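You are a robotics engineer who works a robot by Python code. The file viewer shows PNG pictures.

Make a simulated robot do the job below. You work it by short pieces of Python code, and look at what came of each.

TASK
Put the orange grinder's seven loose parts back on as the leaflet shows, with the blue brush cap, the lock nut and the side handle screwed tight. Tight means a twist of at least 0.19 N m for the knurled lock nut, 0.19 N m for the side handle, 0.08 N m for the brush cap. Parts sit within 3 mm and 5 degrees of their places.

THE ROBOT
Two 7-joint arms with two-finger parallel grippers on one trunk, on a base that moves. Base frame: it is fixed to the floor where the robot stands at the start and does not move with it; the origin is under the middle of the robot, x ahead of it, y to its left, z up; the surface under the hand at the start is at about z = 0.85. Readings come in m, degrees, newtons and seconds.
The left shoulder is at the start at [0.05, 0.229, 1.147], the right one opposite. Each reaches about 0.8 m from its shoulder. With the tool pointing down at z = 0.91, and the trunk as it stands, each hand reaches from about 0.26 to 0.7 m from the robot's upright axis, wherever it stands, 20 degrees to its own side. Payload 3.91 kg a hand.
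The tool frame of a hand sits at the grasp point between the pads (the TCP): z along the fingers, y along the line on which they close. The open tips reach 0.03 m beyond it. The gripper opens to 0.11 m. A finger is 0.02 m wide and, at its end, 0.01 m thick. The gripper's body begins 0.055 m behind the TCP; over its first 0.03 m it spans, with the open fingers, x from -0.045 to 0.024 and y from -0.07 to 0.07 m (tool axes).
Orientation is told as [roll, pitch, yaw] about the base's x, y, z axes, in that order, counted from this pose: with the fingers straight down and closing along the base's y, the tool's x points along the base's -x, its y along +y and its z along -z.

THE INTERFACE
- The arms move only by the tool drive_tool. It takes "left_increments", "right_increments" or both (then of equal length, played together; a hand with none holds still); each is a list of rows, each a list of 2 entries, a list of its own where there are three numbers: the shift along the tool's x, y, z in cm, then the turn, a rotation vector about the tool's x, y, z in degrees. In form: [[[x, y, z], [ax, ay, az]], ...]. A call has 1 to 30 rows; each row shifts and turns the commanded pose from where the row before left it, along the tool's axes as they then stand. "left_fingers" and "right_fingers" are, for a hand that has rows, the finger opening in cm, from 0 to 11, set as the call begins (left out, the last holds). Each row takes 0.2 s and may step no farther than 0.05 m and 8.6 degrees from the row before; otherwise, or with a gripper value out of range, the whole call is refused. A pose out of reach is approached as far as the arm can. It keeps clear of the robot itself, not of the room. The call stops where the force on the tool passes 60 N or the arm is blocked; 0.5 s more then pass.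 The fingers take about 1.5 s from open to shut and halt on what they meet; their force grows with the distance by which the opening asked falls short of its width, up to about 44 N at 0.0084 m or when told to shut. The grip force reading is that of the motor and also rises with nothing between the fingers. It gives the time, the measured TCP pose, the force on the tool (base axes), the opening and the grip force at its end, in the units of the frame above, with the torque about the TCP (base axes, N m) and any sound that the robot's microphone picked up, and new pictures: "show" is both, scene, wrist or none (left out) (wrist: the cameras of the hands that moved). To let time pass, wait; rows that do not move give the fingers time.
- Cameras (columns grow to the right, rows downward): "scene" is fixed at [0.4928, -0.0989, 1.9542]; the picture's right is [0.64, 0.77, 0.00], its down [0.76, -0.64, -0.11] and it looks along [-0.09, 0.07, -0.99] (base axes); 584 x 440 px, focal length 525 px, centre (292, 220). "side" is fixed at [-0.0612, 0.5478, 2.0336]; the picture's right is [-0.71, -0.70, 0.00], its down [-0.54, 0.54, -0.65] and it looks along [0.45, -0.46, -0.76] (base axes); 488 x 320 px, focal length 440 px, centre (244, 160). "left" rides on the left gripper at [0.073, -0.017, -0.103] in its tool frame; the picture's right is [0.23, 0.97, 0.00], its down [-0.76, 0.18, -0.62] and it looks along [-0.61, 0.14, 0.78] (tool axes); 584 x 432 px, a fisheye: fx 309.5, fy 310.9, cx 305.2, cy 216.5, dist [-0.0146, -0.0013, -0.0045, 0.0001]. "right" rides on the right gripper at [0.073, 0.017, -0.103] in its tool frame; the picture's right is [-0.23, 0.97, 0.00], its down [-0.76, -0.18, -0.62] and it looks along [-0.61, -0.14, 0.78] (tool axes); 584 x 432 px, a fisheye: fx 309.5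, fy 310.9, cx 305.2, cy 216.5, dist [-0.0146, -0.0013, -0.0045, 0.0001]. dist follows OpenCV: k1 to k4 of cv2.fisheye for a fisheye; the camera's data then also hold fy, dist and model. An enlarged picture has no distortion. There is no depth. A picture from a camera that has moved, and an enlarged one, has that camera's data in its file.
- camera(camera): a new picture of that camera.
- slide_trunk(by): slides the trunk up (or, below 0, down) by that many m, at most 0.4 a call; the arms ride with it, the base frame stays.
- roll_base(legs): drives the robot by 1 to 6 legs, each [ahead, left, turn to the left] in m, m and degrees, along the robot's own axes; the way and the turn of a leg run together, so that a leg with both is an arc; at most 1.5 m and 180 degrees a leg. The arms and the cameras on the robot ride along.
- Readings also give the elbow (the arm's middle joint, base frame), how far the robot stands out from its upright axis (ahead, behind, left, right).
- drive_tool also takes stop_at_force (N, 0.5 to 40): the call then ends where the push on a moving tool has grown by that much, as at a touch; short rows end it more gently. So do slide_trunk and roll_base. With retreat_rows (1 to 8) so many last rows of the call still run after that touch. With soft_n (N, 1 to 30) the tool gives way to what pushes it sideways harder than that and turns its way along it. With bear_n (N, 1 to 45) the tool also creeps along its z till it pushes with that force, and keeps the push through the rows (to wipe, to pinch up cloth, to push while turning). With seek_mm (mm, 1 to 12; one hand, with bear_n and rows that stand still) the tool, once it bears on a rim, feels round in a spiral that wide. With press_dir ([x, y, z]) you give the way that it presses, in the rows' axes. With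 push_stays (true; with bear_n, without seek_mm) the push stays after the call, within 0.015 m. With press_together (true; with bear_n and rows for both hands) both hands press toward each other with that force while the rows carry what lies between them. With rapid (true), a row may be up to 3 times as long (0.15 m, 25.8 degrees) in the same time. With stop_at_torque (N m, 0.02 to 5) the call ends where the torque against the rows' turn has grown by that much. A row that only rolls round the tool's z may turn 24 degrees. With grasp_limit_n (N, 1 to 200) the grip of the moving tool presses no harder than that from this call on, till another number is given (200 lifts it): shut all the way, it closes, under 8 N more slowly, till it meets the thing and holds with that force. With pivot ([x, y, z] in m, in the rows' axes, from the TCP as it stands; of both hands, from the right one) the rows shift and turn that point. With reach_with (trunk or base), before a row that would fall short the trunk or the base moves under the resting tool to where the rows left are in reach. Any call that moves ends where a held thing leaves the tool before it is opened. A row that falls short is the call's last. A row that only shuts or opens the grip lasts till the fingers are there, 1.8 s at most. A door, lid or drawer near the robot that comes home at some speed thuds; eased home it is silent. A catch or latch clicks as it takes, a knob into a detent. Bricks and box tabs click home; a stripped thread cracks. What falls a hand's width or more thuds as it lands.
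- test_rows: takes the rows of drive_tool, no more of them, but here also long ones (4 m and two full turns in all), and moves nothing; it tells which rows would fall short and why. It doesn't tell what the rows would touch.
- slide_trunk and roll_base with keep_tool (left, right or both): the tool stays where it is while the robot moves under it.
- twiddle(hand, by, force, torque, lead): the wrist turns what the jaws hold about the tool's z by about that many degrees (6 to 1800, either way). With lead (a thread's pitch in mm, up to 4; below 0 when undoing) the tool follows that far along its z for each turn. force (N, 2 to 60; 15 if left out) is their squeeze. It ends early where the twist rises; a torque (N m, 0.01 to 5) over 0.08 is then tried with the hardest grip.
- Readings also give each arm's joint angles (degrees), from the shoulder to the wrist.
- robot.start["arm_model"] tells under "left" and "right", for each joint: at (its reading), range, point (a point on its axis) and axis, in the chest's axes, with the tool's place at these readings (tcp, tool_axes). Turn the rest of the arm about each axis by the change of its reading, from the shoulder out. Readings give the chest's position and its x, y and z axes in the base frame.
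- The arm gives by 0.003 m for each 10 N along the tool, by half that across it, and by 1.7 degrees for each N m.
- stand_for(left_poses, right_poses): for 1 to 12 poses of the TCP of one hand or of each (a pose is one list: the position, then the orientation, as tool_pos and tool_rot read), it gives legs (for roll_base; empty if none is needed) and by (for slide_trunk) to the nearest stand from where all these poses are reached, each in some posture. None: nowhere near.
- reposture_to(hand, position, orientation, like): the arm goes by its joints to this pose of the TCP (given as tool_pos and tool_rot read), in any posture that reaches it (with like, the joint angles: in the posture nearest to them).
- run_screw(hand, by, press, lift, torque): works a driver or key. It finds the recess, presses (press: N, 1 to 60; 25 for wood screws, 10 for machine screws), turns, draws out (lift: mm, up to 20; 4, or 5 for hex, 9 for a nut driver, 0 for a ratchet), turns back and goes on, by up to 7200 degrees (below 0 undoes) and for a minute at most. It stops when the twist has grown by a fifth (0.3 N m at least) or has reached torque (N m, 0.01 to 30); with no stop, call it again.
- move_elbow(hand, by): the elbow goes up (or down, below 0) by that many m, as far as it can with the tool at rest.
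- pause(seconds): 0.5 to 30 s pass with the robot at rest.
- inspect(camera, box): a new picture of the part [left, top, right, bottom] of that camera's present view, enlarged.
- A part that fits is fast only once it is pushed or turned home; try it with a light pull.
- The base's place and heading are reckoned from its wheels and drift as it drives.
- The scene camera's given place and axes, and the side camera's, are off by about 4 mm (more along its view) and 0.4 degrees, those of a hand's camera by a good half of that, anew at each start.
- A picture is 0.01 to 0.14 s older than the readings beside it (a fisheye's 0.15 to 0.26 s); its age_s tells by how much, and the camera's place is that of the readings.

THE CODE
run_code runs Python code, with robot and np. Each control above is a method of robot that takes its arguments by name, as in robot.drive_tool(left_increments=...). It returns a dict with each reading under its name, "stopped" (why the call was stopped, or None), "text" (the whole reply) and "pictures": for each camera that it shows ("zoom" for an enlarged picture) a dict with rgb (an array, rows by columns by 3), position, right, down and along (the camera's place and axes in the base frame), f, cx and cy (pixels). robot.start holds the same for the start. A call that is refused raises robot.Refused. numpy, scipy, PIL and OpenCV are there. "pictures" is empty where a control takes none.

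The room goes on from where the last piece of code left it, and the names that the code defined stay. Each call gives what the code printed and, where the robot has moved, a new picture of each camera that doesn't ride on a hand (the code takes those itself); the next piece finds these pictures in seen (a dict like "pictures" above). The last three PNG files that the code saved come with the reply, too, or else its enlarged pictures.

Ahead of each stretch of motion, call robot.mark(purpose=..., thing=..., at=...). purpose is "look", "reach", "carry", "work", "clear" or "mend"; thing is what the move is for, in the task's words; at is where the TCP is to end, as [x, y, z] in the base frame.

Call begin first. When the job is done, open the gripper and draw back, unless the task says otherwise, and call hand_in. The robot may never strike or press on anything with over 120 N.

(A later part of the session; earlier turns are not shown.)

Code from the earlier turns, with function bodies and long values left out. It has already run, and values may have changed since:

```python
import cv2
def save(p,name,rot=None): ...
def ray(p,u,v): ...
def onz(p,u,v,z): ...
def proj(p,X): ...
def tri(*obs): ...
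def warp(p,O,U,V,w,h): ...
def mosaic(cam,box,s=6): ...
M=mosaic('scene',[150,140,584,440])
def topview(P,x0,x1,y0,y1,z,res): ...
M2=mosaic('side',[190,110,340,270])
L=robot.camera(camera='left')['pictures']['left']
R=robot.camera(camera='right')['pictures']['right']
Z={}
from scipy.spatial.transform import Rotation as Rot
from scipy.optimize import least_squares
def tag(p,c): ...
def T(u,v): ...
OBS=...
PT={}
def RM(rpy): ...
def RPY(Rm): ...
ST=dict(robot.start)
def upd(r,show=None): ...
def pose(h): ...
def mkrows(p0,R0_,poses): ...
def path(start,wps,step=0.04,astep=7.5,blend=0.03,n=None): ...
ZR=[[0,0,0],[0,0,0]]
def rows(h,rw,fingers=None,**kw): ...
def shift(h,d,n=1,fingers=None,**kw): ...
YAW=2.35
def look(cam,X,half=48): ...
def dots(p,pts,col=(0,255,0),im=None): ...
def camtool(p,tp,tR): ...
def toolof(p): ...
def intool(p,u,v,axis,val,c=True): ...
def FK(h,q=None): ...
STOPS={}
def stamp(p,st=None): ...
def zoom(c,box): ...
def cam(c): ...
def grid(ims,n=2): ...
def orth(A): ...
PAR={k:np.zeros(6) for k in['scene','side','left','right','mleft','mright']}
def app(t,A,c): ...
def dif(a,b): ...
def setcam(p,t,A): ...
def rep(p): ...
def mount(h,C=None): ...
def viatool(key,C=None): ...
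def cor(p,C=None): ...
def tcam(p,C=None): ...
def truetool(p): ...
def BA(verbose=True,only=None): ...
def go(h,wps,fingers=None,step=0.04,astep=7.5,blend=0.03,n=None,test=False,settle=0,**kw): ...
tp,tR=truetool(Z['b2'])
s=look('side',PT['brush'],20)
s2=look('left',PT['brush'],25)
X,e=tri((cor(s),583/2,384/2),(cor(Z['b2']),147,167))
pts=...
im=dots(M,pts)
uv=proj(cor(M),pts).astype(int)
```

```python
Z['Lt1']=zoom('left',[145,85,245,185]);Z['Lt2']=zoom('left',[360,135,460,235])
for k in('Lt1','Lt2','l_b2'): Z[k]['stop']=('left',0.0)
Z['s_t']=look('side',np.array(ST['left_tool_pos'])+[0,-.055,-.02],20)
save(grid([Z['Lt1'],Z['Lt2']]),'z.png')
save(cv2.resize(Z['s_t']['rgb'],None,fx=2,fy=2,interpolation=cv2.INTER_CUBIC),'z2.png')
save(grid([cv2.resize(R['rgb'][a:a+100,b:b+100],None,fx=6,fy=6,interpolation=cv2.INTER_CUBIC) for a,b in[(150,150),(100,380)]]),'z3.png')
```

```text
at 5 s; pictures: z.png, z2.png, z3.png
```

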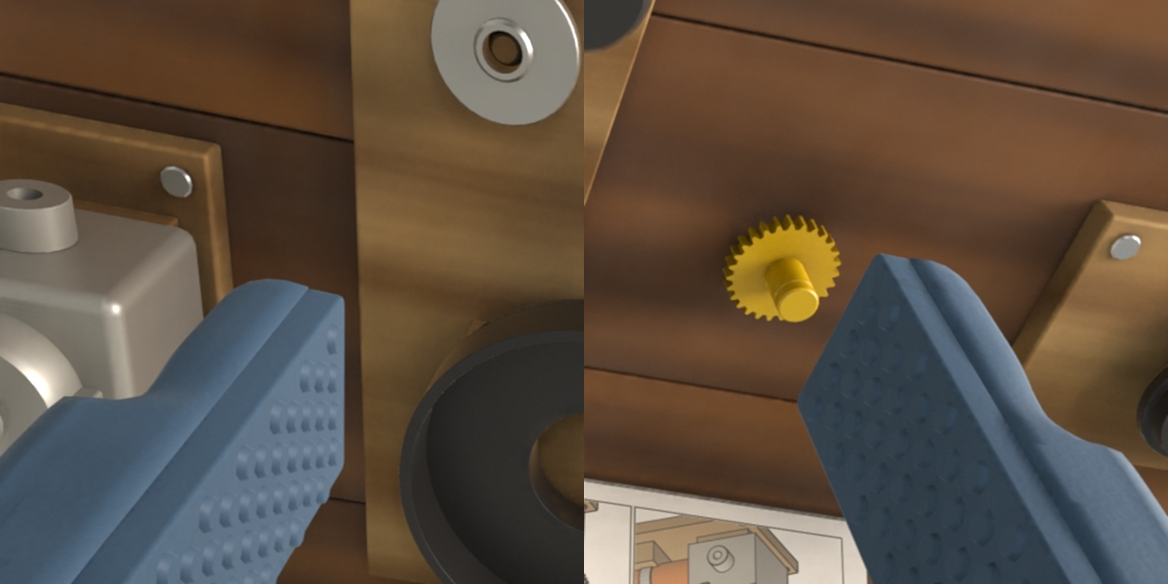

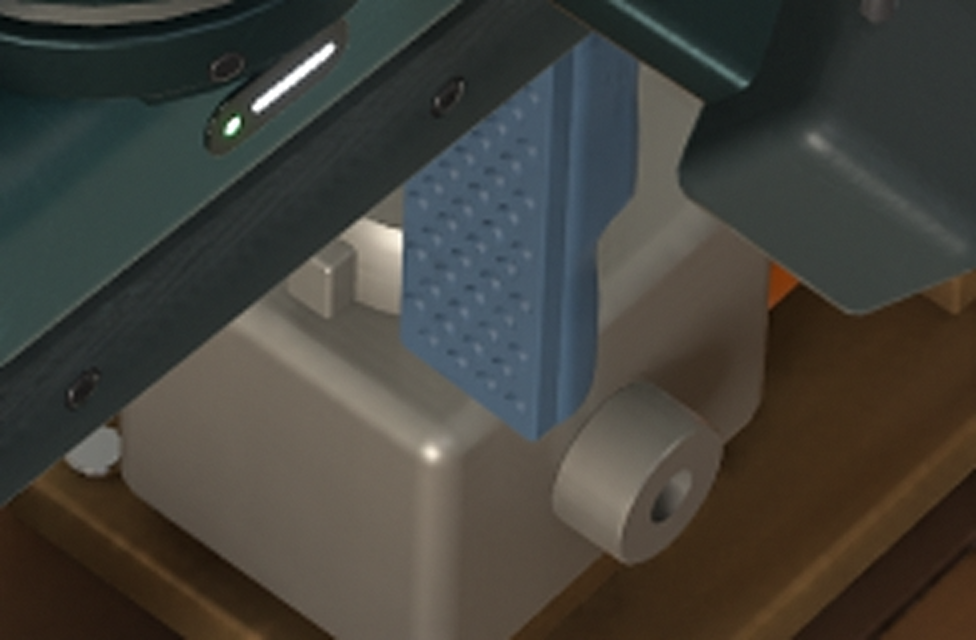

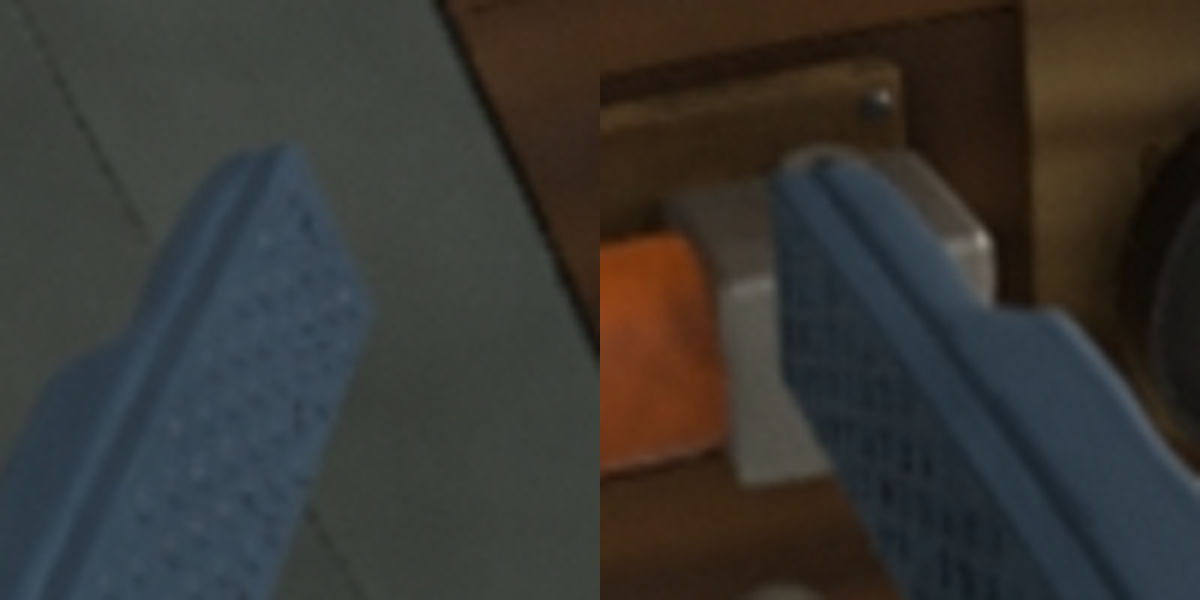

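```python
tag(R,'right');R['stop']=('right',0.0);tag(L,'left');L['stop']=('left',0.0)
l0=('left',0.0);r0=('right',0.0)
# (picture, stop of the hand, sx, sy, u, v)
TIPS=[(Z['b1'],Z['b1']['stop'],1,-1,122,292),(Z['b1'],Z['b1']['stop'],1,1,428,223),(Z['b1'],Z['b1']['stop'],-1,-1,177,460),
(Z['b2'],Z['b2']['stop'],1,-1,148,166),(Z['b2'],Z['b2']['stop'],1,1,412,109),(Z['s_b2'],Z['b2']['stop'],1,-1,291.3,192),
(Z['Lt1'],l0,1,-1,344,296),(Z['Lt1'],l0,-1,-1,344,467),(Z['Lt2'],l0,1,1,296,253),(Z['Lt2'],l0,-1,1,214,406),
(Z['s_t'],l0,1,-1,267.3,220.3),(Z['s_t'],l0,-1,-1,200.5,172),
(R,r0,1,-1,150+297/6-.4,150+141/6-.4),(R,r0,-1,-1,150+377/6-.4,150+310/6-.4),(R,r0,1,1,380+172/6-.4,100+176/6-.4),(R,r0,-1,1,380+182/6-.4,100+380/6-.4)]
PAR['tip']=np.zeros(6)
def stoptool(k,C=None):
    C=C or PAR;t,A=app(*viatool(k,C),C.get(k,np.zeros(6)));mt,mA=mount(k[0],C);Rm=A@mA.T
    return t-Rm@mt,Rm
def BA(verbose=True,only=None):
    names=[n for n in OBS if len(OBS[n])>1]
    stops=sorted({p['stop'] for n in names for p,u,v in OBS[n] if 'stop' in p})
    for s in stops: PAR.setdefault(s,np.zeros(6))
    keys=['scene','side','left','right','mleft','mright','tip']+stops;K=6*len(keys)
    x0=np.concatenate([PAR[k] for k in keys]+[tri(*[(cor(p),u,v) for p,u,v in OBS[n]])[0] for n in names])
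    def res(x,detail=False):
        C={c:x[6*i:6*i+6] for i,c in enumerate(keys)};r=list(C['tip']/[.001,.001,.003,1,1,1]);d={}
        for c in keys[:6]:
            s=1 if c in('scene','side') else .7
            r+=list(C[c][:3]/(np.array([.0025,.0025,.005])*s))+list(C[c][3:]/(np.radians(.28)*s))
        for k in stops:
            sg=np.r_[[.0006]*3,[np.radians(.12)]*3]
            r+=list(C[k]/sg)
            e=dif(app(STOPS[k]['cp'],orth(STOPS[k]['cR']),C[k[0]]),app(*viatool(k,C),C[k]));r+=list(e/sg/1.5);d[k]=e
        cache={}
        def err(p,X,u,v):
            if id(p) not in cache: cache[id(p)]=cor(p,C)
            q=cache[id(p)];dist=(X-q['position'])@q['along']
            e=(proj(q,X)-[u,v])*dist/q['f'];return e/np.hypot((1.0 if q['f']>600 else .5)*dist/q['f'],0.00015),round(float(np.linalg.norm(e))*1000,2)
        for j,n in enumerate(names):
            X=x[K+3*j:K+3+3*j];d[n]=[]
            for p,u,v in OBS[n]:
                e,m=err(p,X,u,v);r+=list(e/(3 if n.startswith(('guard','boss')) else 1));d[n].append(m)
        d['tips']=[];tc={}
        for p,k,sx,sy,u,v in TIPS:
            if k not in tc: tc[k]=stoptool(k,C)
            t,Rm=tc[k];c=C['tip'];e,m=err(p,t+Rm@np.array([sx*(.0095+c[0]),sy*(STOPS[k]['w']/2+.0005+c[1]),.03+c[2]]),u,v);r+=list(e);d['tips'].append(m)
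        return d if detail else np.array(r)
    s=least_squares(res,x0,x_scale=0.001,max_nfev=5)
    sd=np.sqrt(np.diag(np.linalg.inv(s.jac.T@s.jac)));d=res(s.x,True)
    for i,c in enumerate(keys):
        PAR[c]=s.x[6*i:6*i+6]
        if verbose: print(c,(PAR[c][:3]*1000).round(1),np.degrees(PAR[c][3:]).round(2),*(['vs rep',(d[c][:3]*1000).round(1),np.degrees(d[c][3:]).round(2)] if c in d else []))
    if verbose: print('tips',d['tips'],'cost',s.cost)
    for j,n in enumerate(names):
        PT[n]=s.x[K+3*j:K+3+3*j]
        if only is None or n in only: print(n,PT[n].round(4),'sd',(sd[K+3*j:K+3+3*j]*1000).round(1),d[n])
BA()
print(stoptool(Z['b2']['stop'])[0])
```

```text
scene [-0.2 -0.5  3.5] [ 0.13 -0.04  0.02]
side [ 0.  -1.4  0.3] [-0.11 -0.12 -0.02]
left [ 0.  -0.6  1.2] [-0.02 -0.04  0.02]
right [-0.2  0.8 -6.4] [-0.    0.16 -0.03]
mleft [-0.8 -1.5  0.7] [ 0.02 -0.06  0.01]
mright [-0.1 -0.2 -5.3] [-0.1   0.3  -0.06]
tip [0.1 0.4 2.8] [ 0. -0.  0.]
('left', 0.0) [0.3 0.2 0.4] [-0.05  0.03  0.04] vs rep [ 0.  -0.2  0.1] [-0.02 -0.03  0.02]
('right', 0.0) [-0.1 -0.2 -0.2] [0.   0.08 0.05] vs rep [0.7 0.3 0.4] [0.04 0.05 0.06]
('right', 2.8) [-0.1 -0.2 -0. ] [ 0.04 -0.   -0.06] vs rep [-0.5  0.5 -1. ] [-0.12  0.09 -0.11]
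('right', 5.4) [-0.3  0.3  0.1] [-0.05 -0.05 -0.  ] vs rep [-0.3 -0.5  0.2] [ 0.08 -0.    0.02]
tips [0.3, 0.01, 0.42, 0.17, 0.15, 0.23, 0.11, 0.17, 0.21, 0.3, 0.16, 0.27, 0.24, 0.13, 0.38, 0.23] cost 42.61728841541684
brush [ 0.4305 -0.2583  0.874 ] sd [0.5 0.4 1.3] [0.07, 0.34, 0.35, 0.17, 0.07, 0.15]
cap [ 0.4315 -0.3024  0.8687] sd [0.5 0.5 1.4] [0.27, 0.35, 0.17, 0.27, 0.14]
holder [ 0.5595 -0.3473  0.9369] sd [0.7 0.6 1.4] [0.28, 0.31, 0.07, 0.11]
boltNR [ 0.5202 -0.3409  0.8609] sd [0.6 0.6 1.5] [0.26, 0.29, 0.28, 0.23]
boltNL [ 0.5107 -0.1089  0.8607] sd [0.6 0.5 1.4] [0.2, 0.33, 0.32, 0.14]
flange [ 0.4509 -0.0174  0.8683] sd [0.6 0.5 1.5] [0.11, 0.37, 0.19, 0.27]
nut [0.4603 0.058  0.8663] sd [0.7 0.6 1.5] [0.3, 0.02, 0.24, 0.13]
wheel [0.57   0.1296 0.8787] sd [0.9 0.7 1.6] [0.13, 0.11, 0.28]
boardNR [ 0.3932 -0.0643  0.8513] sd [0.5 0.5 1.4] [0.3, 0.74, 0.4, 0.32]
spindle [ 0.5504 -0.1332  0.9703] sd [0.7 0.6 1.4] [0.27, 0.21]
boss [ 0.5091 -0.1348  0.8953] sd [1.  1.  2.6] [0.38, 1.79, 0.32]
handle [0.4444 0.1427 0.9557] sd [0.7 0.6 1.7] [0.59, 0.15]
guardN [0.5164 0.0213 0.8858] sd [1.1 0.8 2.5] [1.0, 0.81, 1.87]
guardF [0.6331 0.0249 0.8878] sd [1.3 0.9 2.5] [0.45, 0.48, 1.23]
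sbNR [ 0.4198 -0.3286  0.8505] sd [0.6 0.6 1.5] [0.19, 0.32, 0.08, 0.32]
sbNL [ 0.4158 -0.2391  0.8506] sd [0.5 0.4 1.5] [0.49, 0.5, 0.27, 1.18]
stNR [ 0.419  -0.2693  0.8591] sd [0.6 0.5 1.5] [0.15, 0.16, 0.1, 0.28]
stNL [ 0.4183 -0.248   0.8592] sd [0.6 0.4 1.5] [0.25, 0.17, 0.17, 0.22]
[ 0.43133237 -0.25834655  0.89049177]
at 5 s; pictures: none, as the robot has not moved
```

```python
TZ=0.0328
robot.mark(purpose='mend',thing='carbon brush',at=[0.431,-0.2583,0.8973])
rows('right',[ZR],fingers=2.6)
shift('right',[-0.0003,0.0004,0.007],2)
rows('right',[ZR],fingers=0,grasp_limit_n=16)
Z['b3']=look('right',PT['brush']-[0,0,.005],50)
save(dots(Z['b3'],[PT['brush']]),'z.png')
```

```text
right t 6.0 pos [0.4329, -0.2591, 0.8892] rot [0.1, -0.2, 2.3] F [-0.3, 0.5, 0.7] T [-0.02, 0.04, -0.01] w 0.026 g 0.0 q [-56.0, 140.0, 30.1, 108.6, -72.3, 49.5, -134.0]
  > left_mean force: [0.45, 0.06, -0.03]
  > right_mean force: [-0.93, 0.75, 0.17]
  > right joints allow a turn about the tool's z of: [310.0, -40.0]
right t 6.7 pos [0.4323, -0.2589, 0.897] rot [0.2, -0.2, 2.3] F [0.6, -0.1, 0.0] T [0.01, -0.02, 0.03] w 0.026 g 0.0 q [-55.0, 139.7, 30.3, 109.0, -71.7, 50.3, -134.3]
  > right joints allow a turn about the tool's z of: [310.0, -40.0]
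right t 8.3 pos [0.4325, -0.2589, 0.8971] rot [0.2, -0.2, 2.3] F [-0.2, -0.2, -1.0] T [0.01, 0.0, 0.04] w 0.0111 g 15.9 q [-55.0, 139.7, 30.3, 108.9, -71.7, 50.4, -134.3]
  > left_mean force: [0.06, 0.18, 0.05]
  > right_mean force: [-0.15, 0.14, 0.17]
  > right joints allow a turn about the tool's z of: [310.0, -40.0]
at 8 s; pictures: scene, side, z.png
```

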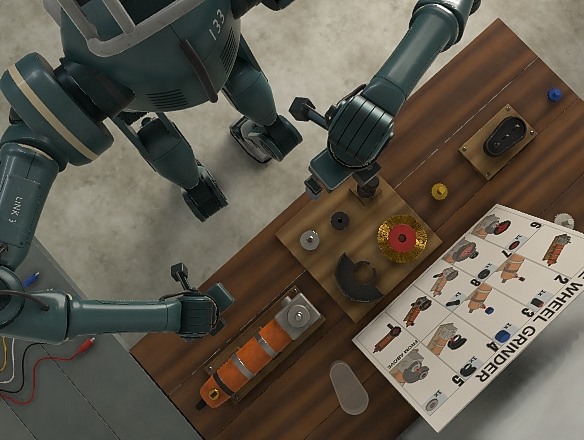

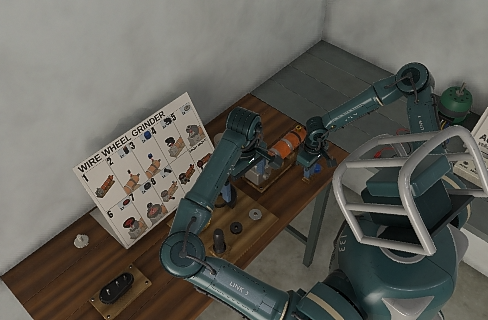

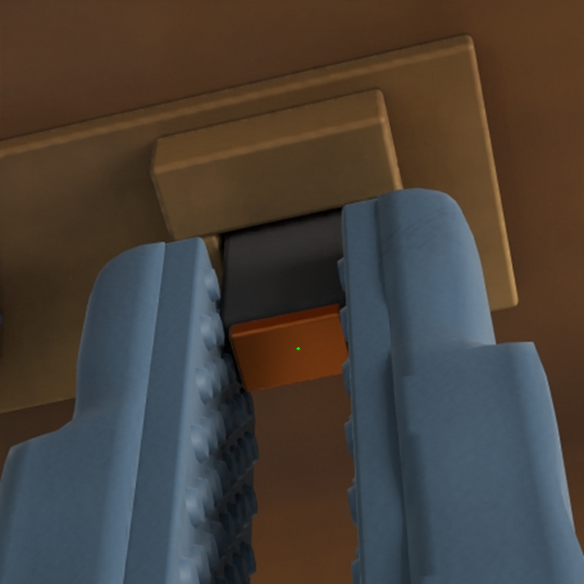

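```python
GB=pose('right')
robot.mark(purpose='carry',thing='carbon brush',at=[0.5613,-0.3473,0.971])
go('right',[([0.4325,-0.2589,0.945],[0,0,YAW]),([0.50,-0.305,1.005],[0,0,YAW]),([0.5613,-0.3473,0.997],[0,0,YAW])],step=0.03,settle=1)
Z['h1']=look('right',PT['holder']+[0,0,.012],50)
save(dots(Z['h1'],[PT['holder']]),'z.png');save(cam('right'),'w.png')
```

```text
right t 10.5 pos [0.5611, -0.3474, 0.9991] rot [-0.1, 0.0, 2.4] F [0.0, -0.1, -0.9] T [0.04, 0.0, 0.01] w 0.011 g 15.8 q [-59.1, 142.8, 38.8, 68.7, -54.7, 73.0, -167.3]
  > right joints allow a turn about the tool's z of: [340.0, 0.0]
at 11 s; pictures: scene, side, z.png, w.png
```

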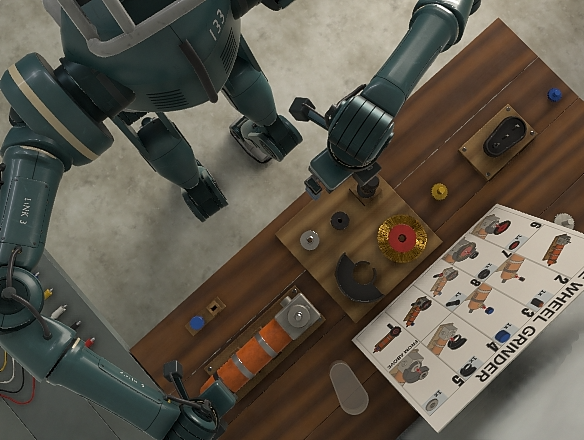

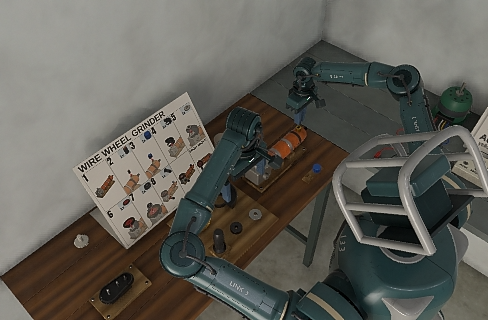

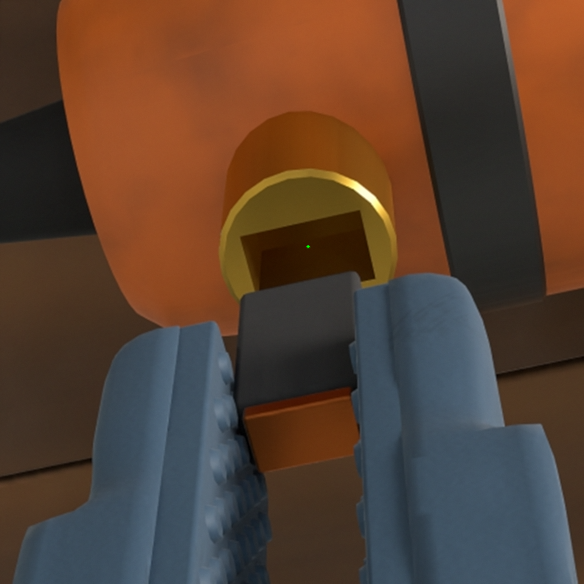

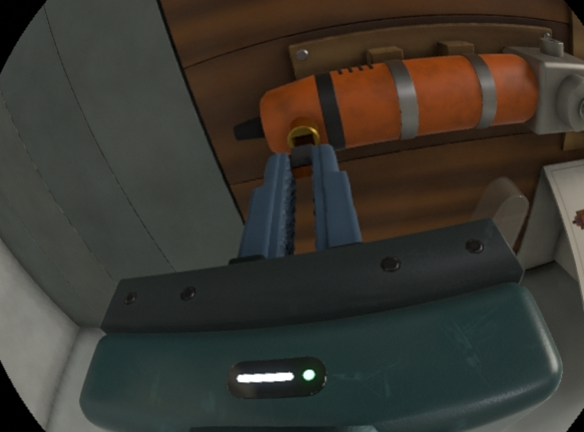

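```python
Z['h1s']=look('side',PT['holder']+[0,0,.015],20);Z['h1l']=look('left',PT['holder']+[0,0,.015],20);Z['h1l']['stop']=l0
Z['h1b']=look('right',PT['boltNR'],45);Z['h1c']=look('right',PT['boss'],45)
q=cor(Z['h1']);c=np.array([onz(q,u,v,PT['holder'][2]) for u,v in[(240,236),(360.5,210.5),(375,279)]]);print(c,(c[0]+c[2])/2,np.diff(c,axis=0))
tp,tR=pose('right')
q=tcam(Z['h1']);print([onz(q,u,v,0.0231).round(4) for u,v in[(246,417),(260,471)]]);print([onz(q,u,v,0.0466).round(4) for u,v in[(241,294),(357,270)]])
save(grid([Z['h1s'],Z['h1l'],dots(Z['h1b'],[PT['boltNR']]),dots(Z['h1c'],[PT['boss'],PT['boltNL']])]),'z.png')
```

```text
[[ 0.55702877 -0.35418063  0.93690081]
 [ 0.55658661 -0.34112132  0.93690081]
 [ 0.56453949 -0.34088621  0.93690081]] [ 0.56078413 -0.34753342  0.93690081] [[-0.00044216  0.01305931  0.        ]
 [ 0.00795288  0.00023511  0.        ]]
[array([ 0.0045, -0.0046,  0.0231]), array([-0.0011, -0.0048,  0.0231])]
[array([ 0.0051, -0.0057,  0.0466]), array([0.005 , 0.006 , 0.0466])]
at 11 s; pictures: z.png
```

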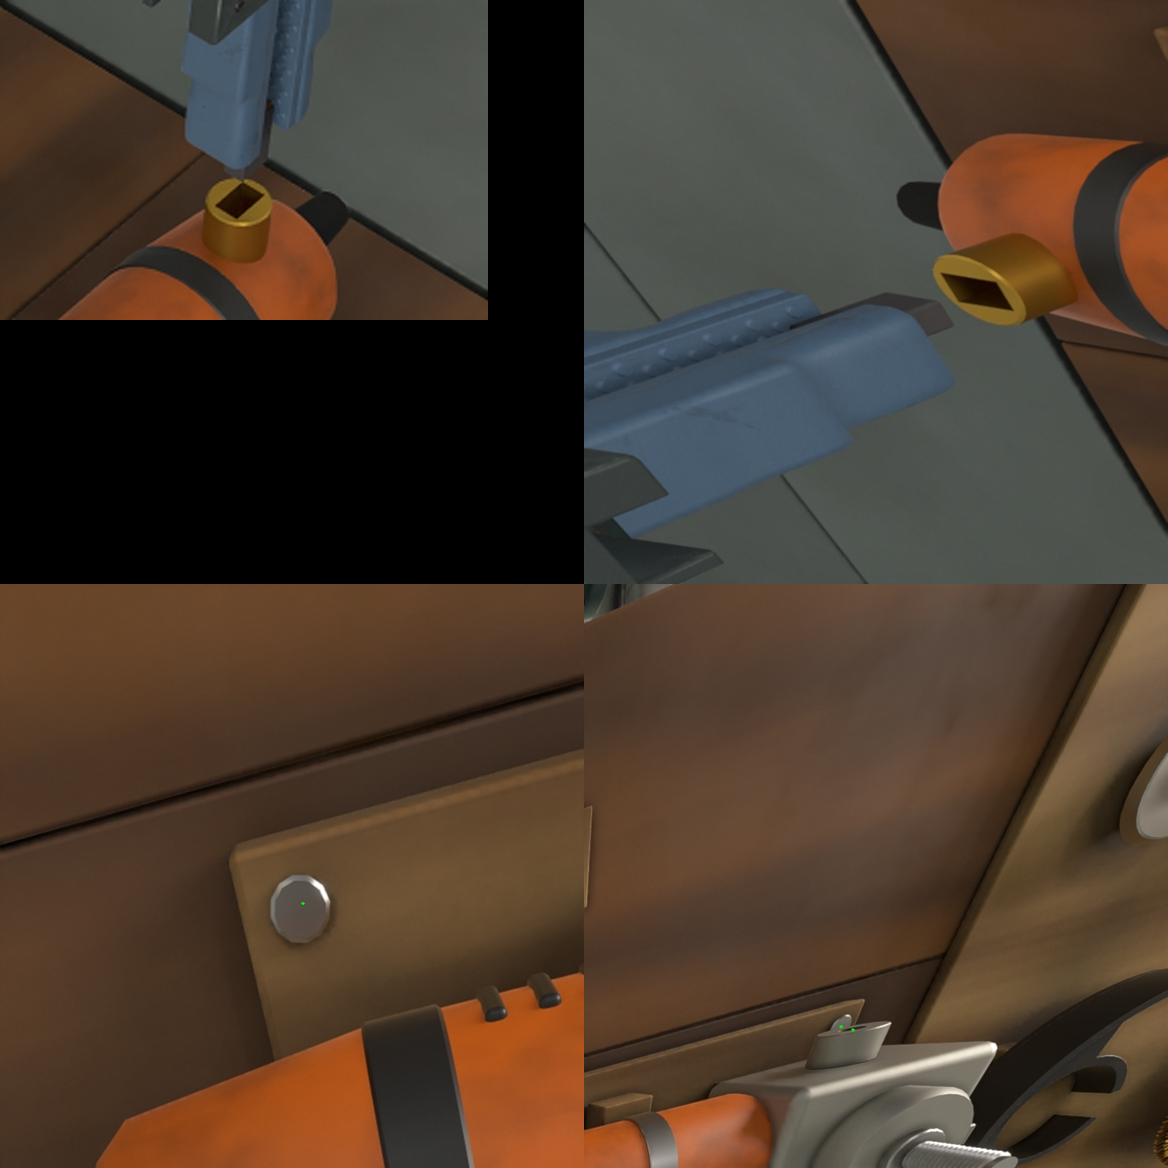

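```python
OBS['slotNL']=[(Z['h1'],360.5,210.5),(Z['h1l'],416,283),(Z['h1s'],235,220.5),(Z['R2'],260,392)]
OBS['slotNR']=[(Z['h1'],240,236),(Z['h1l'],357,274),(Z['h1s'],264.5,196),(Z['R2'],210,402.5)]
OBS['tmpbrNL']=[(Z['h1'],358,270),(Z['h1l'],354,301),(Z['h1s'],242,181)]
OBS['tmpbrNR']=[(Z['h1'],240,294),(Z['h1l'],304,292)]
OBS['boltNR'].append((Z['h1b'],300,328))
BA(only=['slotNL','slotNR','tmpbrNL','tmpbrNR','holder','boltNR','cap'])
print(stoptool(Z['h1']['stop'])[0])
q=cor(Z['h1l']);print(onz(q,430,310,PT['slotNL'][2])-PT['slotNL'],onz(q,369,326,PT['tmpbrNL'][2])-PT['tmpbrNL'])
```

```text
scene [-0.  -0.6  3.1] [ 0.12 -0.04 -0.01]
side [ 0.2 -1.1 -0.8] [-0.1  -0.14 -0.03]
left [ 0.  -0.6  1.3] [-0.02 -0.03  0.01]
right [-0.5  0.8 -6.3] [-0.02  0.17 -0.04]
mleft [-0.9 -1.6  0.7] [ 0.03 -0.06  0.  ]
mright [-0.1 -0.2 -5.2] [-0.09  0.3  -0.07]
tip [0.1 0.4 2.9] [ 0.  0. -0.]
('left', 0.0) [0.4 0.3 0.4] [-0.06  0.04  0.03] vs rep [ 0.  -0.2  0.1] [-0.02 -0.03  0.01]
('right', 0.0) [-0.2 -0.2 -0.2] [-0.02  0.09  0.03] vs rep [1.  0.3 0.4] [0.04 0.04 0.05]
('right', 2.8) [-0.1 -0.1  0.1] [ 0.02  0.01 -0.08] vs rep [-0.2  0.5 -1. ] [-0.12  0.08 -0.11]
('right', 5.4) [-0.4  0.4  0.2] [-0.07 -0.04 -0.01] vs rep [-0.1 -0.5  0.2] [ 0.08 -0.01  0.03]
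('right', 10.5) [ 0.2 -0.4 -0.2] [ 0.08 -0.03  0.03] vs rep [-0.9 -0.  -0.1] [-0.02  0.04 -0.01]
tips [0.3, 0.01, 0.42, 0.17, 0.14, 0.2, 0.1, 0.18, 0.21, 0.29, 0.16, 0.27, 0.24, 0.13, 0.39, 0.22] cost 47.71407986570073
cap [ 0.4318 -0.3026  0.8685] sd [0.5 0.4 1.4] [0.27, 0.31, 0.15, 0.28, 0.14]
holder [ 0.5599 -0.3474  0.9367] sd [0.6 0.5 1.4] [0.3, 0.25, 0.09, 0.11]
boltNR [ 0.5206 -0.3411  0.8605] sd [0.5 0.5 1.4] [0.35, 0.39, 0.26, 0.15, 0.06]
slotNL [ 0.556  -0.3408  0.9367] sd [0.6 0.5 1.4] [0.03, 0.11, 0.24, 0.11]
slotNR [ 0.5563 -0.3539  0.937 ] sd [0.6 0.5 1.4] [0.05, 0.36, 0.32, 0.21]
tmpbrNL [ 0.5556 -0.3414  0.9516] sd [0.6 0.5 1.4] [0.02, 0.28, 0.4]
tmpbrNR [ 0.5564 -0.3534  0.9506] sd [0.6 0.5 1.4] [0.06, 0.15]
[ 0.56059514 -0.34714058  0.99886996]
[ 0.00757098 -0.00044283  0.        ] [0.00631259 0.00024901 0.        ]
at 11 s; pictures: none, as the robot has not moved
```

```python
def wrows(h,ds):
    Rm=pose(h)[1];return [[list(map(float,Rm.T@np.array(d,float)*100)),[0,0,0]] for d in ds]
rows('right',wrows('right',[[.0007,0,-.005],[0,0,-.005]]+[[0,0,-.0035]]*5),stop_at_force=4)
Z['h2']=look('right',PT['holder']+[0,0,.004],50)
Z['h2l']=look('left',PT['holder']+[0,0,.01],20)
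save(grid([Z['h2'],Z['h2l']]),'z.png')
```

```text
right t 12.2 pos [0.5611, -0.3476, 0.9701] rot [-0.2, 0.0, 2.4] F [-1.6, 1.0, 1.7] T [-0.02, 0.07, -0.01] w 0.011 g 15.9 q [-61.9, 143.0, 38.3, 68.8, -55.2, 69.9, -167.1]
  > right joints allow a turn about the tool's z of: [340.0, 0.0]
at 12 s; pictures: scene, side, z.png
```

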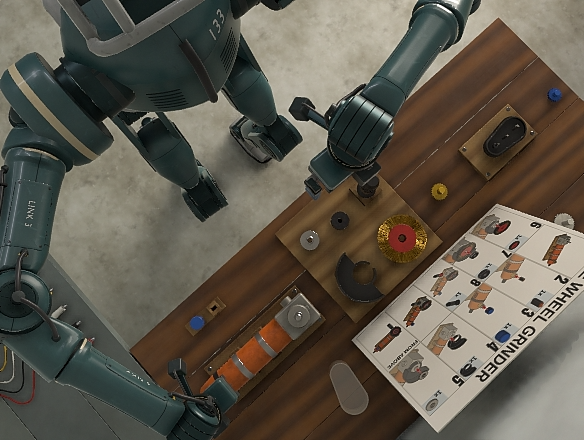

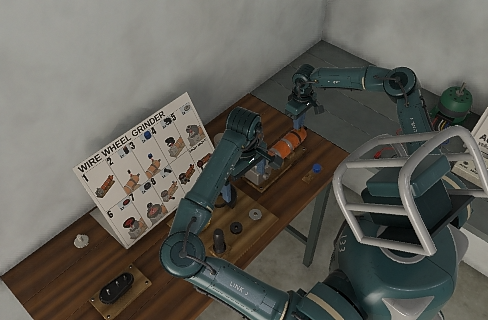

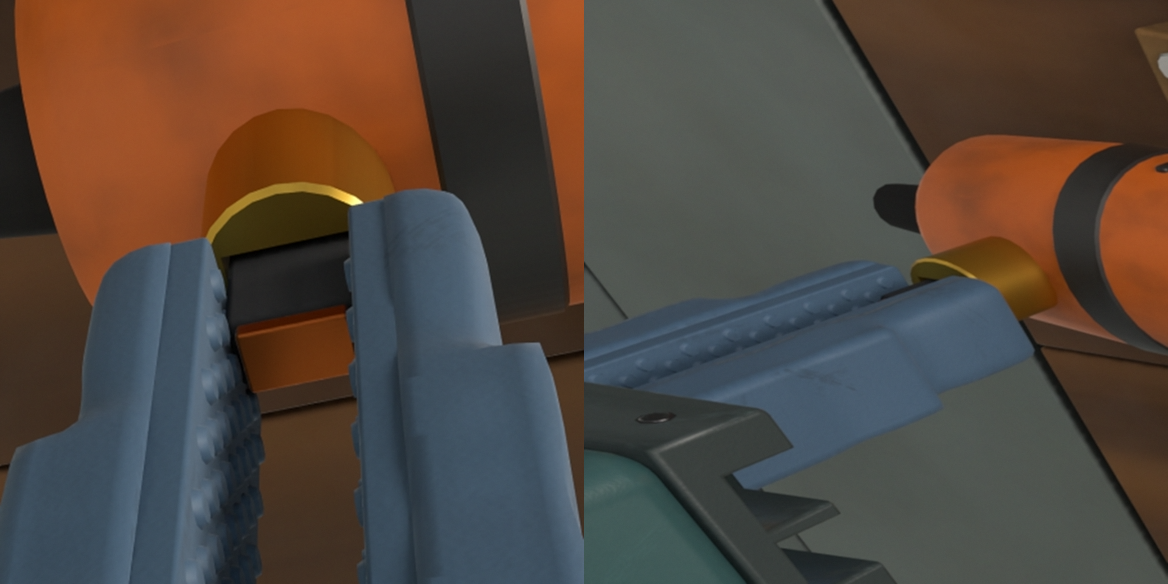

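```python
robot.mark(purpose='clear',thing='carbon brush',at=[0.5611,-0.3476,0.97])
rows('right',[ZR,ZR],fingers=2.6)
Z['h3']=look('right',PT['holder']+[0,0,.004],50)
Z['h3l']=look('left',PT['holder']+[0,0,.01],20)
save(grid([Z['h3'],Z['h3l']]),'z.png')
```

```text
right t 13.0 pos [0.562, -0.347, 0.9692] rot [-0.2, 0.0, 2.4] F [0.0, -0.8, 0.4] T [-0.01, 0.0, -0.03] w 0.0259 g 0.2 q [-62.0, 143.1, 38.3, 68.7, -55.2, 69.8, -167.1]
  > left_mean force: [-0.13, -0.05, -0.1]
  > right_mean force: [-1.06, -0.11, 0.61]
  > right joints allow a turn about the tool's z of: [340.0, 0.0]
at 13 s; pictures: scene, side, z.png
```

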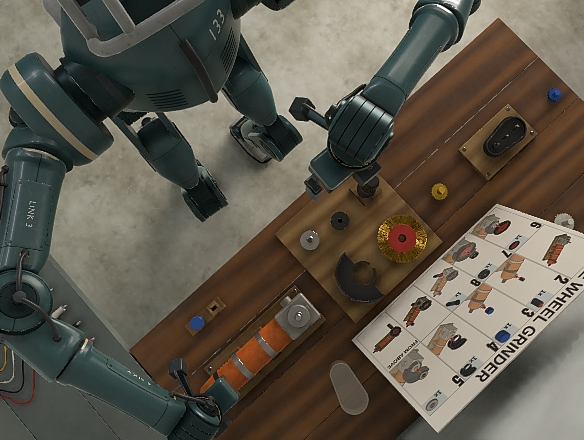

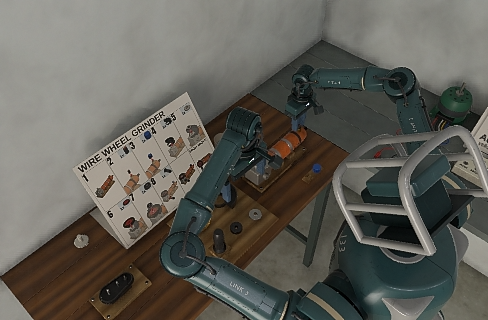

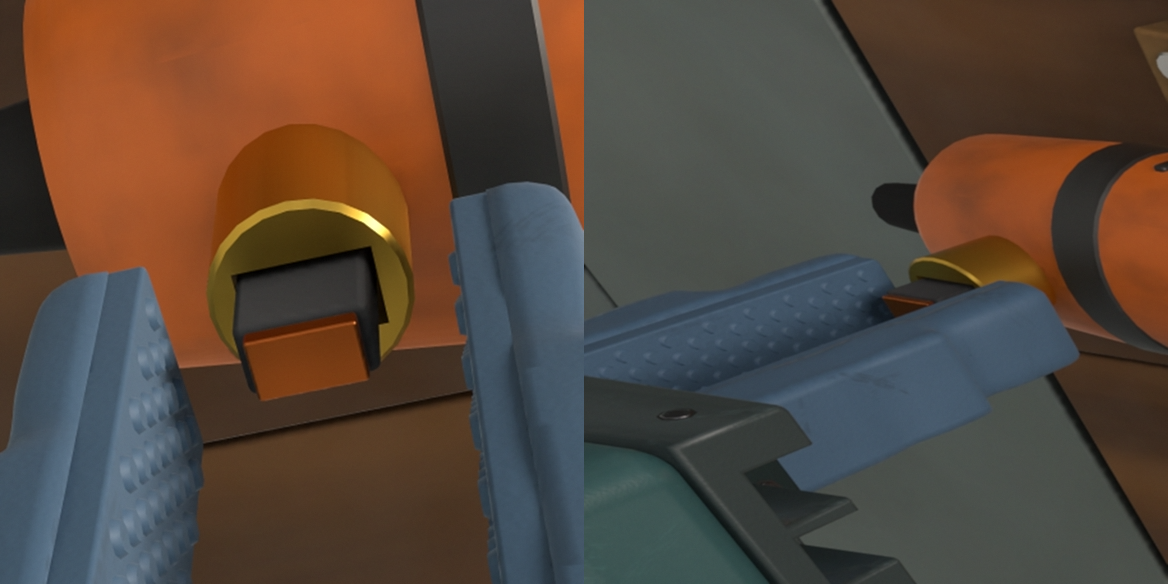

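```python
CMD={'right':(np.array([0.5615,-0.3472,0.9701]),RM([-0.12,-0.0,2.38])),'left':pose('left')}
def rows(h,rw,fingers=None,**kw):
    a={h+'_increments':rw}
    if fingers is not None:a[h+'_fingers']=fingers
    r=upd(robot.drive_tool(**a,**kw),h);track(h,rw,r,kw);return r
def track(h,rw,r,kw={}):
    p,Rm=CMD[h]
    for s_,t_ in rw: p=p+Rm@np.array(s_)/100;Rm=Rm@Rot.from_rotvec(np.radians(t_)).as_matrix()
    mp,mR=pose(h);dr=Rot.from_matrix(Rm.T@mR).as_rotvec()
    if r.get('stopped') or 'bear_n' in kw or 'soft_n' in kw or np.linalg.norm(mp-p)>.006 or np.linalg.norm(dr)>.04: CMD[h]=(mp,mR);print('  (resync)',(mp-p).round(4))
    elif np.linalg.norm(ST[h+'_wrist_force'])<4: CMD[h]=(p+.25*(mp-p),Rm@Rot.from_rotvec(.25*dr).as_matrix())
    else: CMD[h]=(p,Rm)
def go(h,wps,fingers=None,step=0.04,astep=7.5,blend=0.03,n=None,test=False,settle=0,**kw):
    st=CMD[h];rw=mkrows(*st,path(st,wps,step,astep,blend,n))+[ZR]*settle
    if test:
        print(len(rw),robot.test_rows(**{h+'_increments':rw})['text']);return
    return rows(h,rw,fingers,**kw)
def wrows(h,ds):
    Rm=CMD[h][1];return [[list(map(float,Rm.T@np.array(d,float)*100)),[0,0,0]] for d in ds]
X,e=tri((cor(Z['h3']),244,344),(cor(dict(Z['h3l'],stop=l0)),299,297));print('brush top',X,e)
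robot.mark(purpose='reach',thing='blue brush cap',at=[0.4318,-0.3026,0.8893])
go('right',[([0.5615,-0.3472,1.005],[0,0,YAW]),([0.47,-0.315,0.99],[0,0,YAW]),([0.4318,-0.3026,0.94],[0,0,YAW]),([0.4318,-0.3026,0.8893],[0,0,YAW])],fingers=3.6,step=0.03,settle=1)
Z['c2']=look('right',PT['cap'],60);Z['c2l']=look('left',PT['cap'],20)
tp,tR=pose('right')
save(grid([dots(Z['c2'],[PT['cap']]),dots(Z['c2l'],[PT['cap']])]),'z.png')
```

```text
brush top [ 0.55720839 -0.35269489  0.9471362 ] [0.0006133820193133702, 0.0006133820193134374]
right t 15.4 pos [0.4318, -0.301, 0.8891] rot [-0.2, 0.0, 2.4] F [-1.2, 0.2, -0.1] T [0.01, 0.0, 0.03] w 0.0361 g 0.0 q [-54.7, 133.8, 28.0, 107.0, -73.2, 52.1, -140.6]
  > right joints allow a turn about the tool's z of: [320.0, -30.0]
at 15 s; pictures: scene, side, z.png
```

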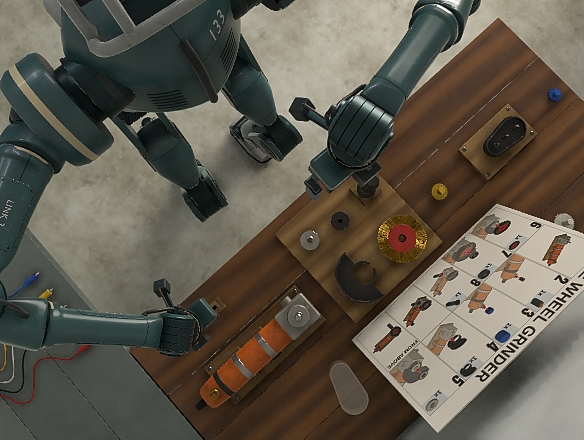

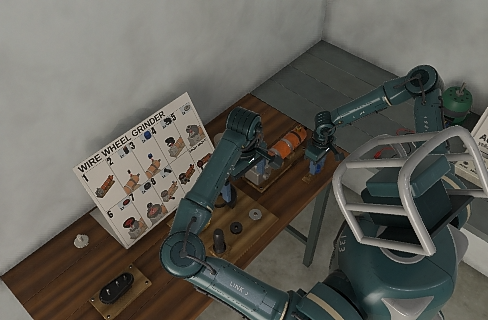

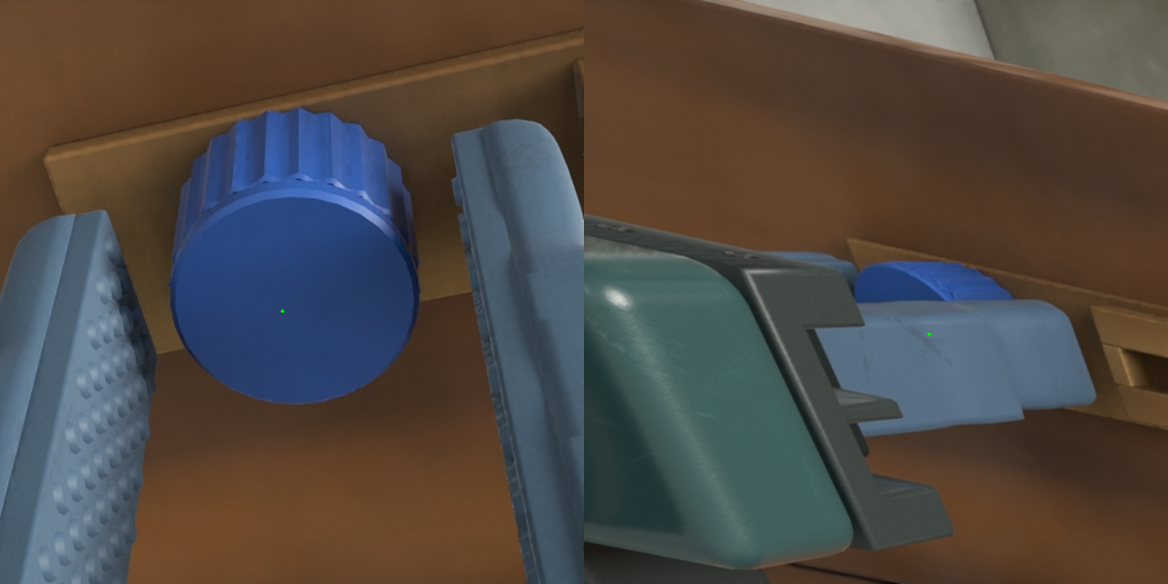

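```python
def circ(q,pts,z):
    P=np.array([onz(q,u,v,z)[:2] for u,v in pts])
    A=np.c_[2*P,np.ones(len(P))];s=np.linalg.lstsq(A,(P**2).sum(1),rcond=None)[0]
    r=np.sqrt(s[2]+s[:2]@s[:2]);return s[:2].round(4),round(r,5),(1000*(np.linalg.norm(P-s[:2],axis=1)-r)).round(2)
def edgefit(q,c,r,z,rng=6,arcs=None,iters=3,sign=0,ax=None):
    """fit a level circle to the strongest edge near the guess"""
    from scipy.ndimage import map_coordinates,gaussian_filter
    im=gaussian_filter(q['rgb'].astype(float),(0.8,0.8,0));c=np.array(c[:2],float)
    th=np.radians(np.concatenate([np.arange(a,b,3.) for a,b in (arcs or [(0,360)])]))
    for it in range(iters):
        f=lambda rr:proj(q,np.c_[c[0]+rr*np.cos(th),c[1]+rr*np.sin(th),np.full(len(th),z)])
        uv=f(r);nrm=f(r*1.01)-uv;nrm/=np.linalg.norm(nrm,axis=1)[:,None]
        t=np.arange(-rng,rng+.01,.25);pp=uv[:,None]+nrm[:,None]*t[None,:,None]
        pr=np.stack([map_coordinates(im[...,k],[pp[...,1],pp[...,0]],order=1,mode='nearest') for k in range(3)],-1)
        g=np.gradient(pr,axis=1);g=np.linalg.norm(g,axis=2) if sign==0 else sign*g.sum(2)
        pts=pp[np.arange(len(th)),g.argmax(1)]
        P=np.array([onz(q,u,v,z)[:2] for u,v in pts])
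        s=least_squares(lambda x:(np.linalg.norm(P-x[:2],axis=1)-x[2])*1000,[*c,r],loss='cauchy',f_scale=.15,x_scale=.001);c=s.x[:2];r=s.x[2];rng=max(3,rng*.6)
    return np.r_[c,z],r,float(np.median(abs(s.fun))),pts
def ring(q,c,r,im=None,col=(0,255,0)):
    im=q['rgb'].copy() if im is None else im
    th=np.radians(np.arange(0,360,6.))
    for u,v in proj(q,np.r_[np.c_[c[0]+r*np.cos(th),c[1]+r*np.sin(th),np.full(len(th),c[2])],[c]]):
        if abs(u)<5000 and abs(v)<5000: cv2.circle(im,(int(round(u*16)),int(round(v*16))),12,col,-1,cv2.LINE_AA,4)
    return im
print(edgefit(tcam(Z['c2']),[0,0],.0118,.0208,rng=10)[:3])
for p in (Z['c2'],Z['c1'],M,Z['R1']): print(edgefit(cor(p),PT['cap']+([-.0005,.001,0] if p is Z['c2'] else 0),.0118,PT['cap'][2],rng=8 if p is not M else 3)[:3])
print(CMD['right'][0])
```

```text
(array([ 0.00026312, -0.00020976,  0.0208    ]), np.float64(0.012463037091545007), 0.04639374728769054)
(array([ 0.4314587 , -0.30125513,  0.86847459]), np.float64(0.012454303677938743), 0.04895004121007254)
(array([ 0.43261774, -0.30322799,  0.86847459]), np.float64(0.012656320278865617), 0.07029848599860236)
(array([ 0.4317616 , -0.3029484 ,  0.86847459]), np.float64(0.01264759181945803), 0.10706967726267694)
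(array([ 0.43234237, -0.30306951,  0.86847459]), np.float64(0.012680984968945822), 0.1247928924492138)
[ 0.4318  -0.3022   0.88925]
at 15 s; pictures: none, as the robot has not moved
```

```python
rows('right',[ZR],fingers=0,grasp_limit_n=25)
robot.mark(purpose='carry',thing='blue brush cap',at=[0.5601,-0.3472,0.972])
go('right',[([0.4318,-0.3024,0.94],[0,0,YAW]),([0.50,-0.326,1.002],[0,0,YAW]),([0.5601,-0.3472,1.002],[0,0,YAW]),([0.5601,-0.3472,0.988],[0,0,YAW])],step=0.03,settle=1)
Z['c3']=look('right',PT['holder']+[0,0,.015],60);Z['c3l']=look('left',PT['holder']+[0,0,.012],20);Z['c3s']=look('side',PT['holder']+[0,0,.012],20)
Z['c3l']['stop']=l0
save(grid([Z['c3'],Z['c3l'],Z['c3s']],3),'z.png')
```

```text
right t 16.5 pos [0.4319, -0.3011, 0.8891] rot [-0.2, 0.0, 2.4] F [0.6, 0.1, 0.8] T [0.01, -0.02, 0.01] w 0.0252 g 26.0 q [-54.7, 133.7, 28.0, 107.0, -73.2, 52.0, -140.6]
  > left_mean force: [0.1, -0.01, 0.08]
  > right_mean force: [-0.05, -0.07, -0.11]
  > right joints allow a turn about the tool's z of: [320.0, -30.0]
right t 18.8 pos [0.5594, -0.3479, 0.9872] rot [0.3, 0.0, 2.3] F [-0.7, 0.1, 0.4] T [0.01, 0.02, -0.01] w 0.0252 g 25.7 q [-60.0, 142.6, 38.6, 69.0, -54.7, 71.8, -167.4]
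  > right joints allow a turn about the tool's z of: [340.0, 0.0]
at 19 s; pictures: scene, side, z.png
```

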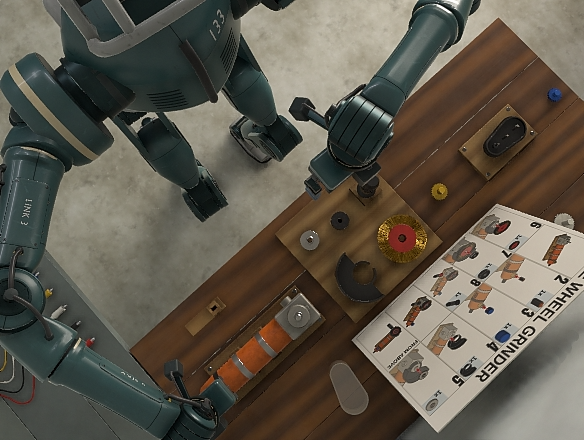

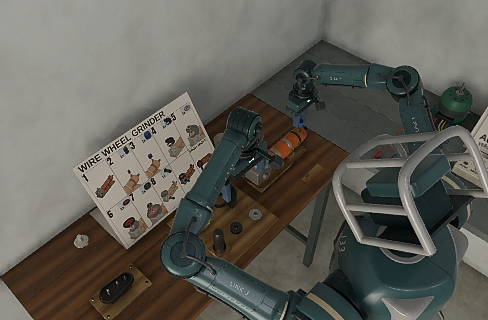

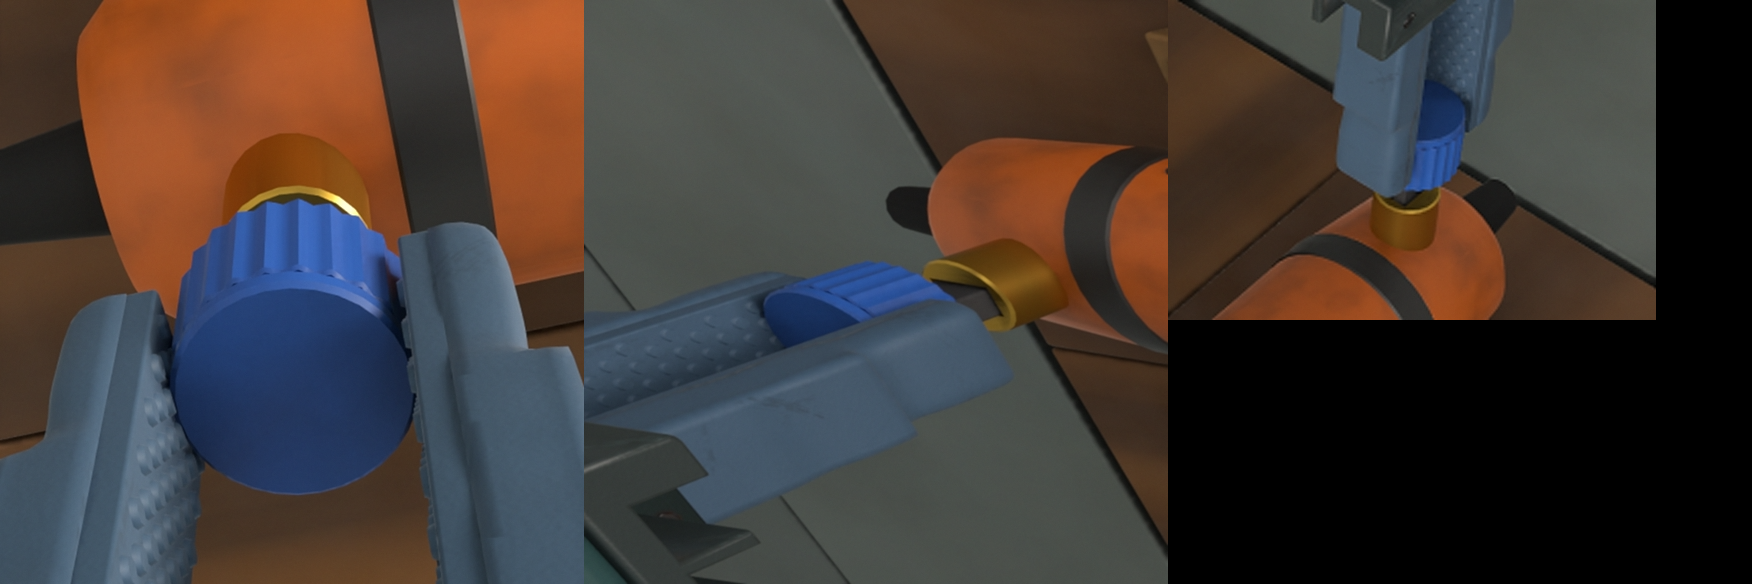

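```python
q=tcam(Z['c3'])
print('cap',edgefit(q,[0,0],.0125,.0212,rng=6,arcs=[(-60,60),(120,240)])[:3])
# holder's top face circle in the earlier picture
h1=edgefit(cor(Z['h1']),[.5602,-.3472],.0087,.9368,rng=4,arcs=[(100,260)],sign=1);print('h1',h1[:3])
zt=0.9875-0.9368
for u,v in[(294,193),(300,193)]: print(onz(q,u,v,zt))
h=edgefit(q,[0,0],h1[1],zt,rng=6,arcs=[(-50,50)],sign=1);print(h[:3]);print(np.array([onz(q,u,v,zt) for u,v in h[3][::4]]).round(4))
im=ring(q,[0,0,zt],h1[1]);
ql=cor(Z['c3l']);p0=CMD['right'][0];print(p0)
im2=ring(ql,h1[0],h1[1]);im2=ring(ql,[h1[0][0],h1[0][1],0.9875-.0212],.0125,im2)
save(grid([im,im2]),'z.png')
```

```text
cap (array([-0.00029864, -0.00025742,  0.0212    ]), np.float64(0.012702099219495295), 0.03226314492572012)
h1 (array([ 0.56005002, -0.34727502,  0.9368    ]), np.float64(0.008943009394269934), 0.02510003647872728)
[0.00933831 0.00191013 0.0507    ]
[0.00917841 0.00259879 0.0507    ]
(array([0.0008792 , 0.00022984, 0.0507    ]), np.float64(0.00866967678516153), 0.02590239395189927)
[[ 0.0065 -0.0064  0.0507]
 [ 0.0075 -0.0049  0.0507]
 [ 0.0087 -0.0036  0.0507]
 [ 0.0093 -0.0019  0.0507]
 [ 0.0096 -0.0001  0.0507]
 [ 0.0094  0.0018  0.0507]
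 [ 0.0089  0.0035  0.0507]
 [ 0.008   0.0051  0.0507]
 [ 0.0069  0.0065  0.0507]]
[ 0.559925 -0.347375  0.9878  ]
at 19 s; pictures: z.png
```

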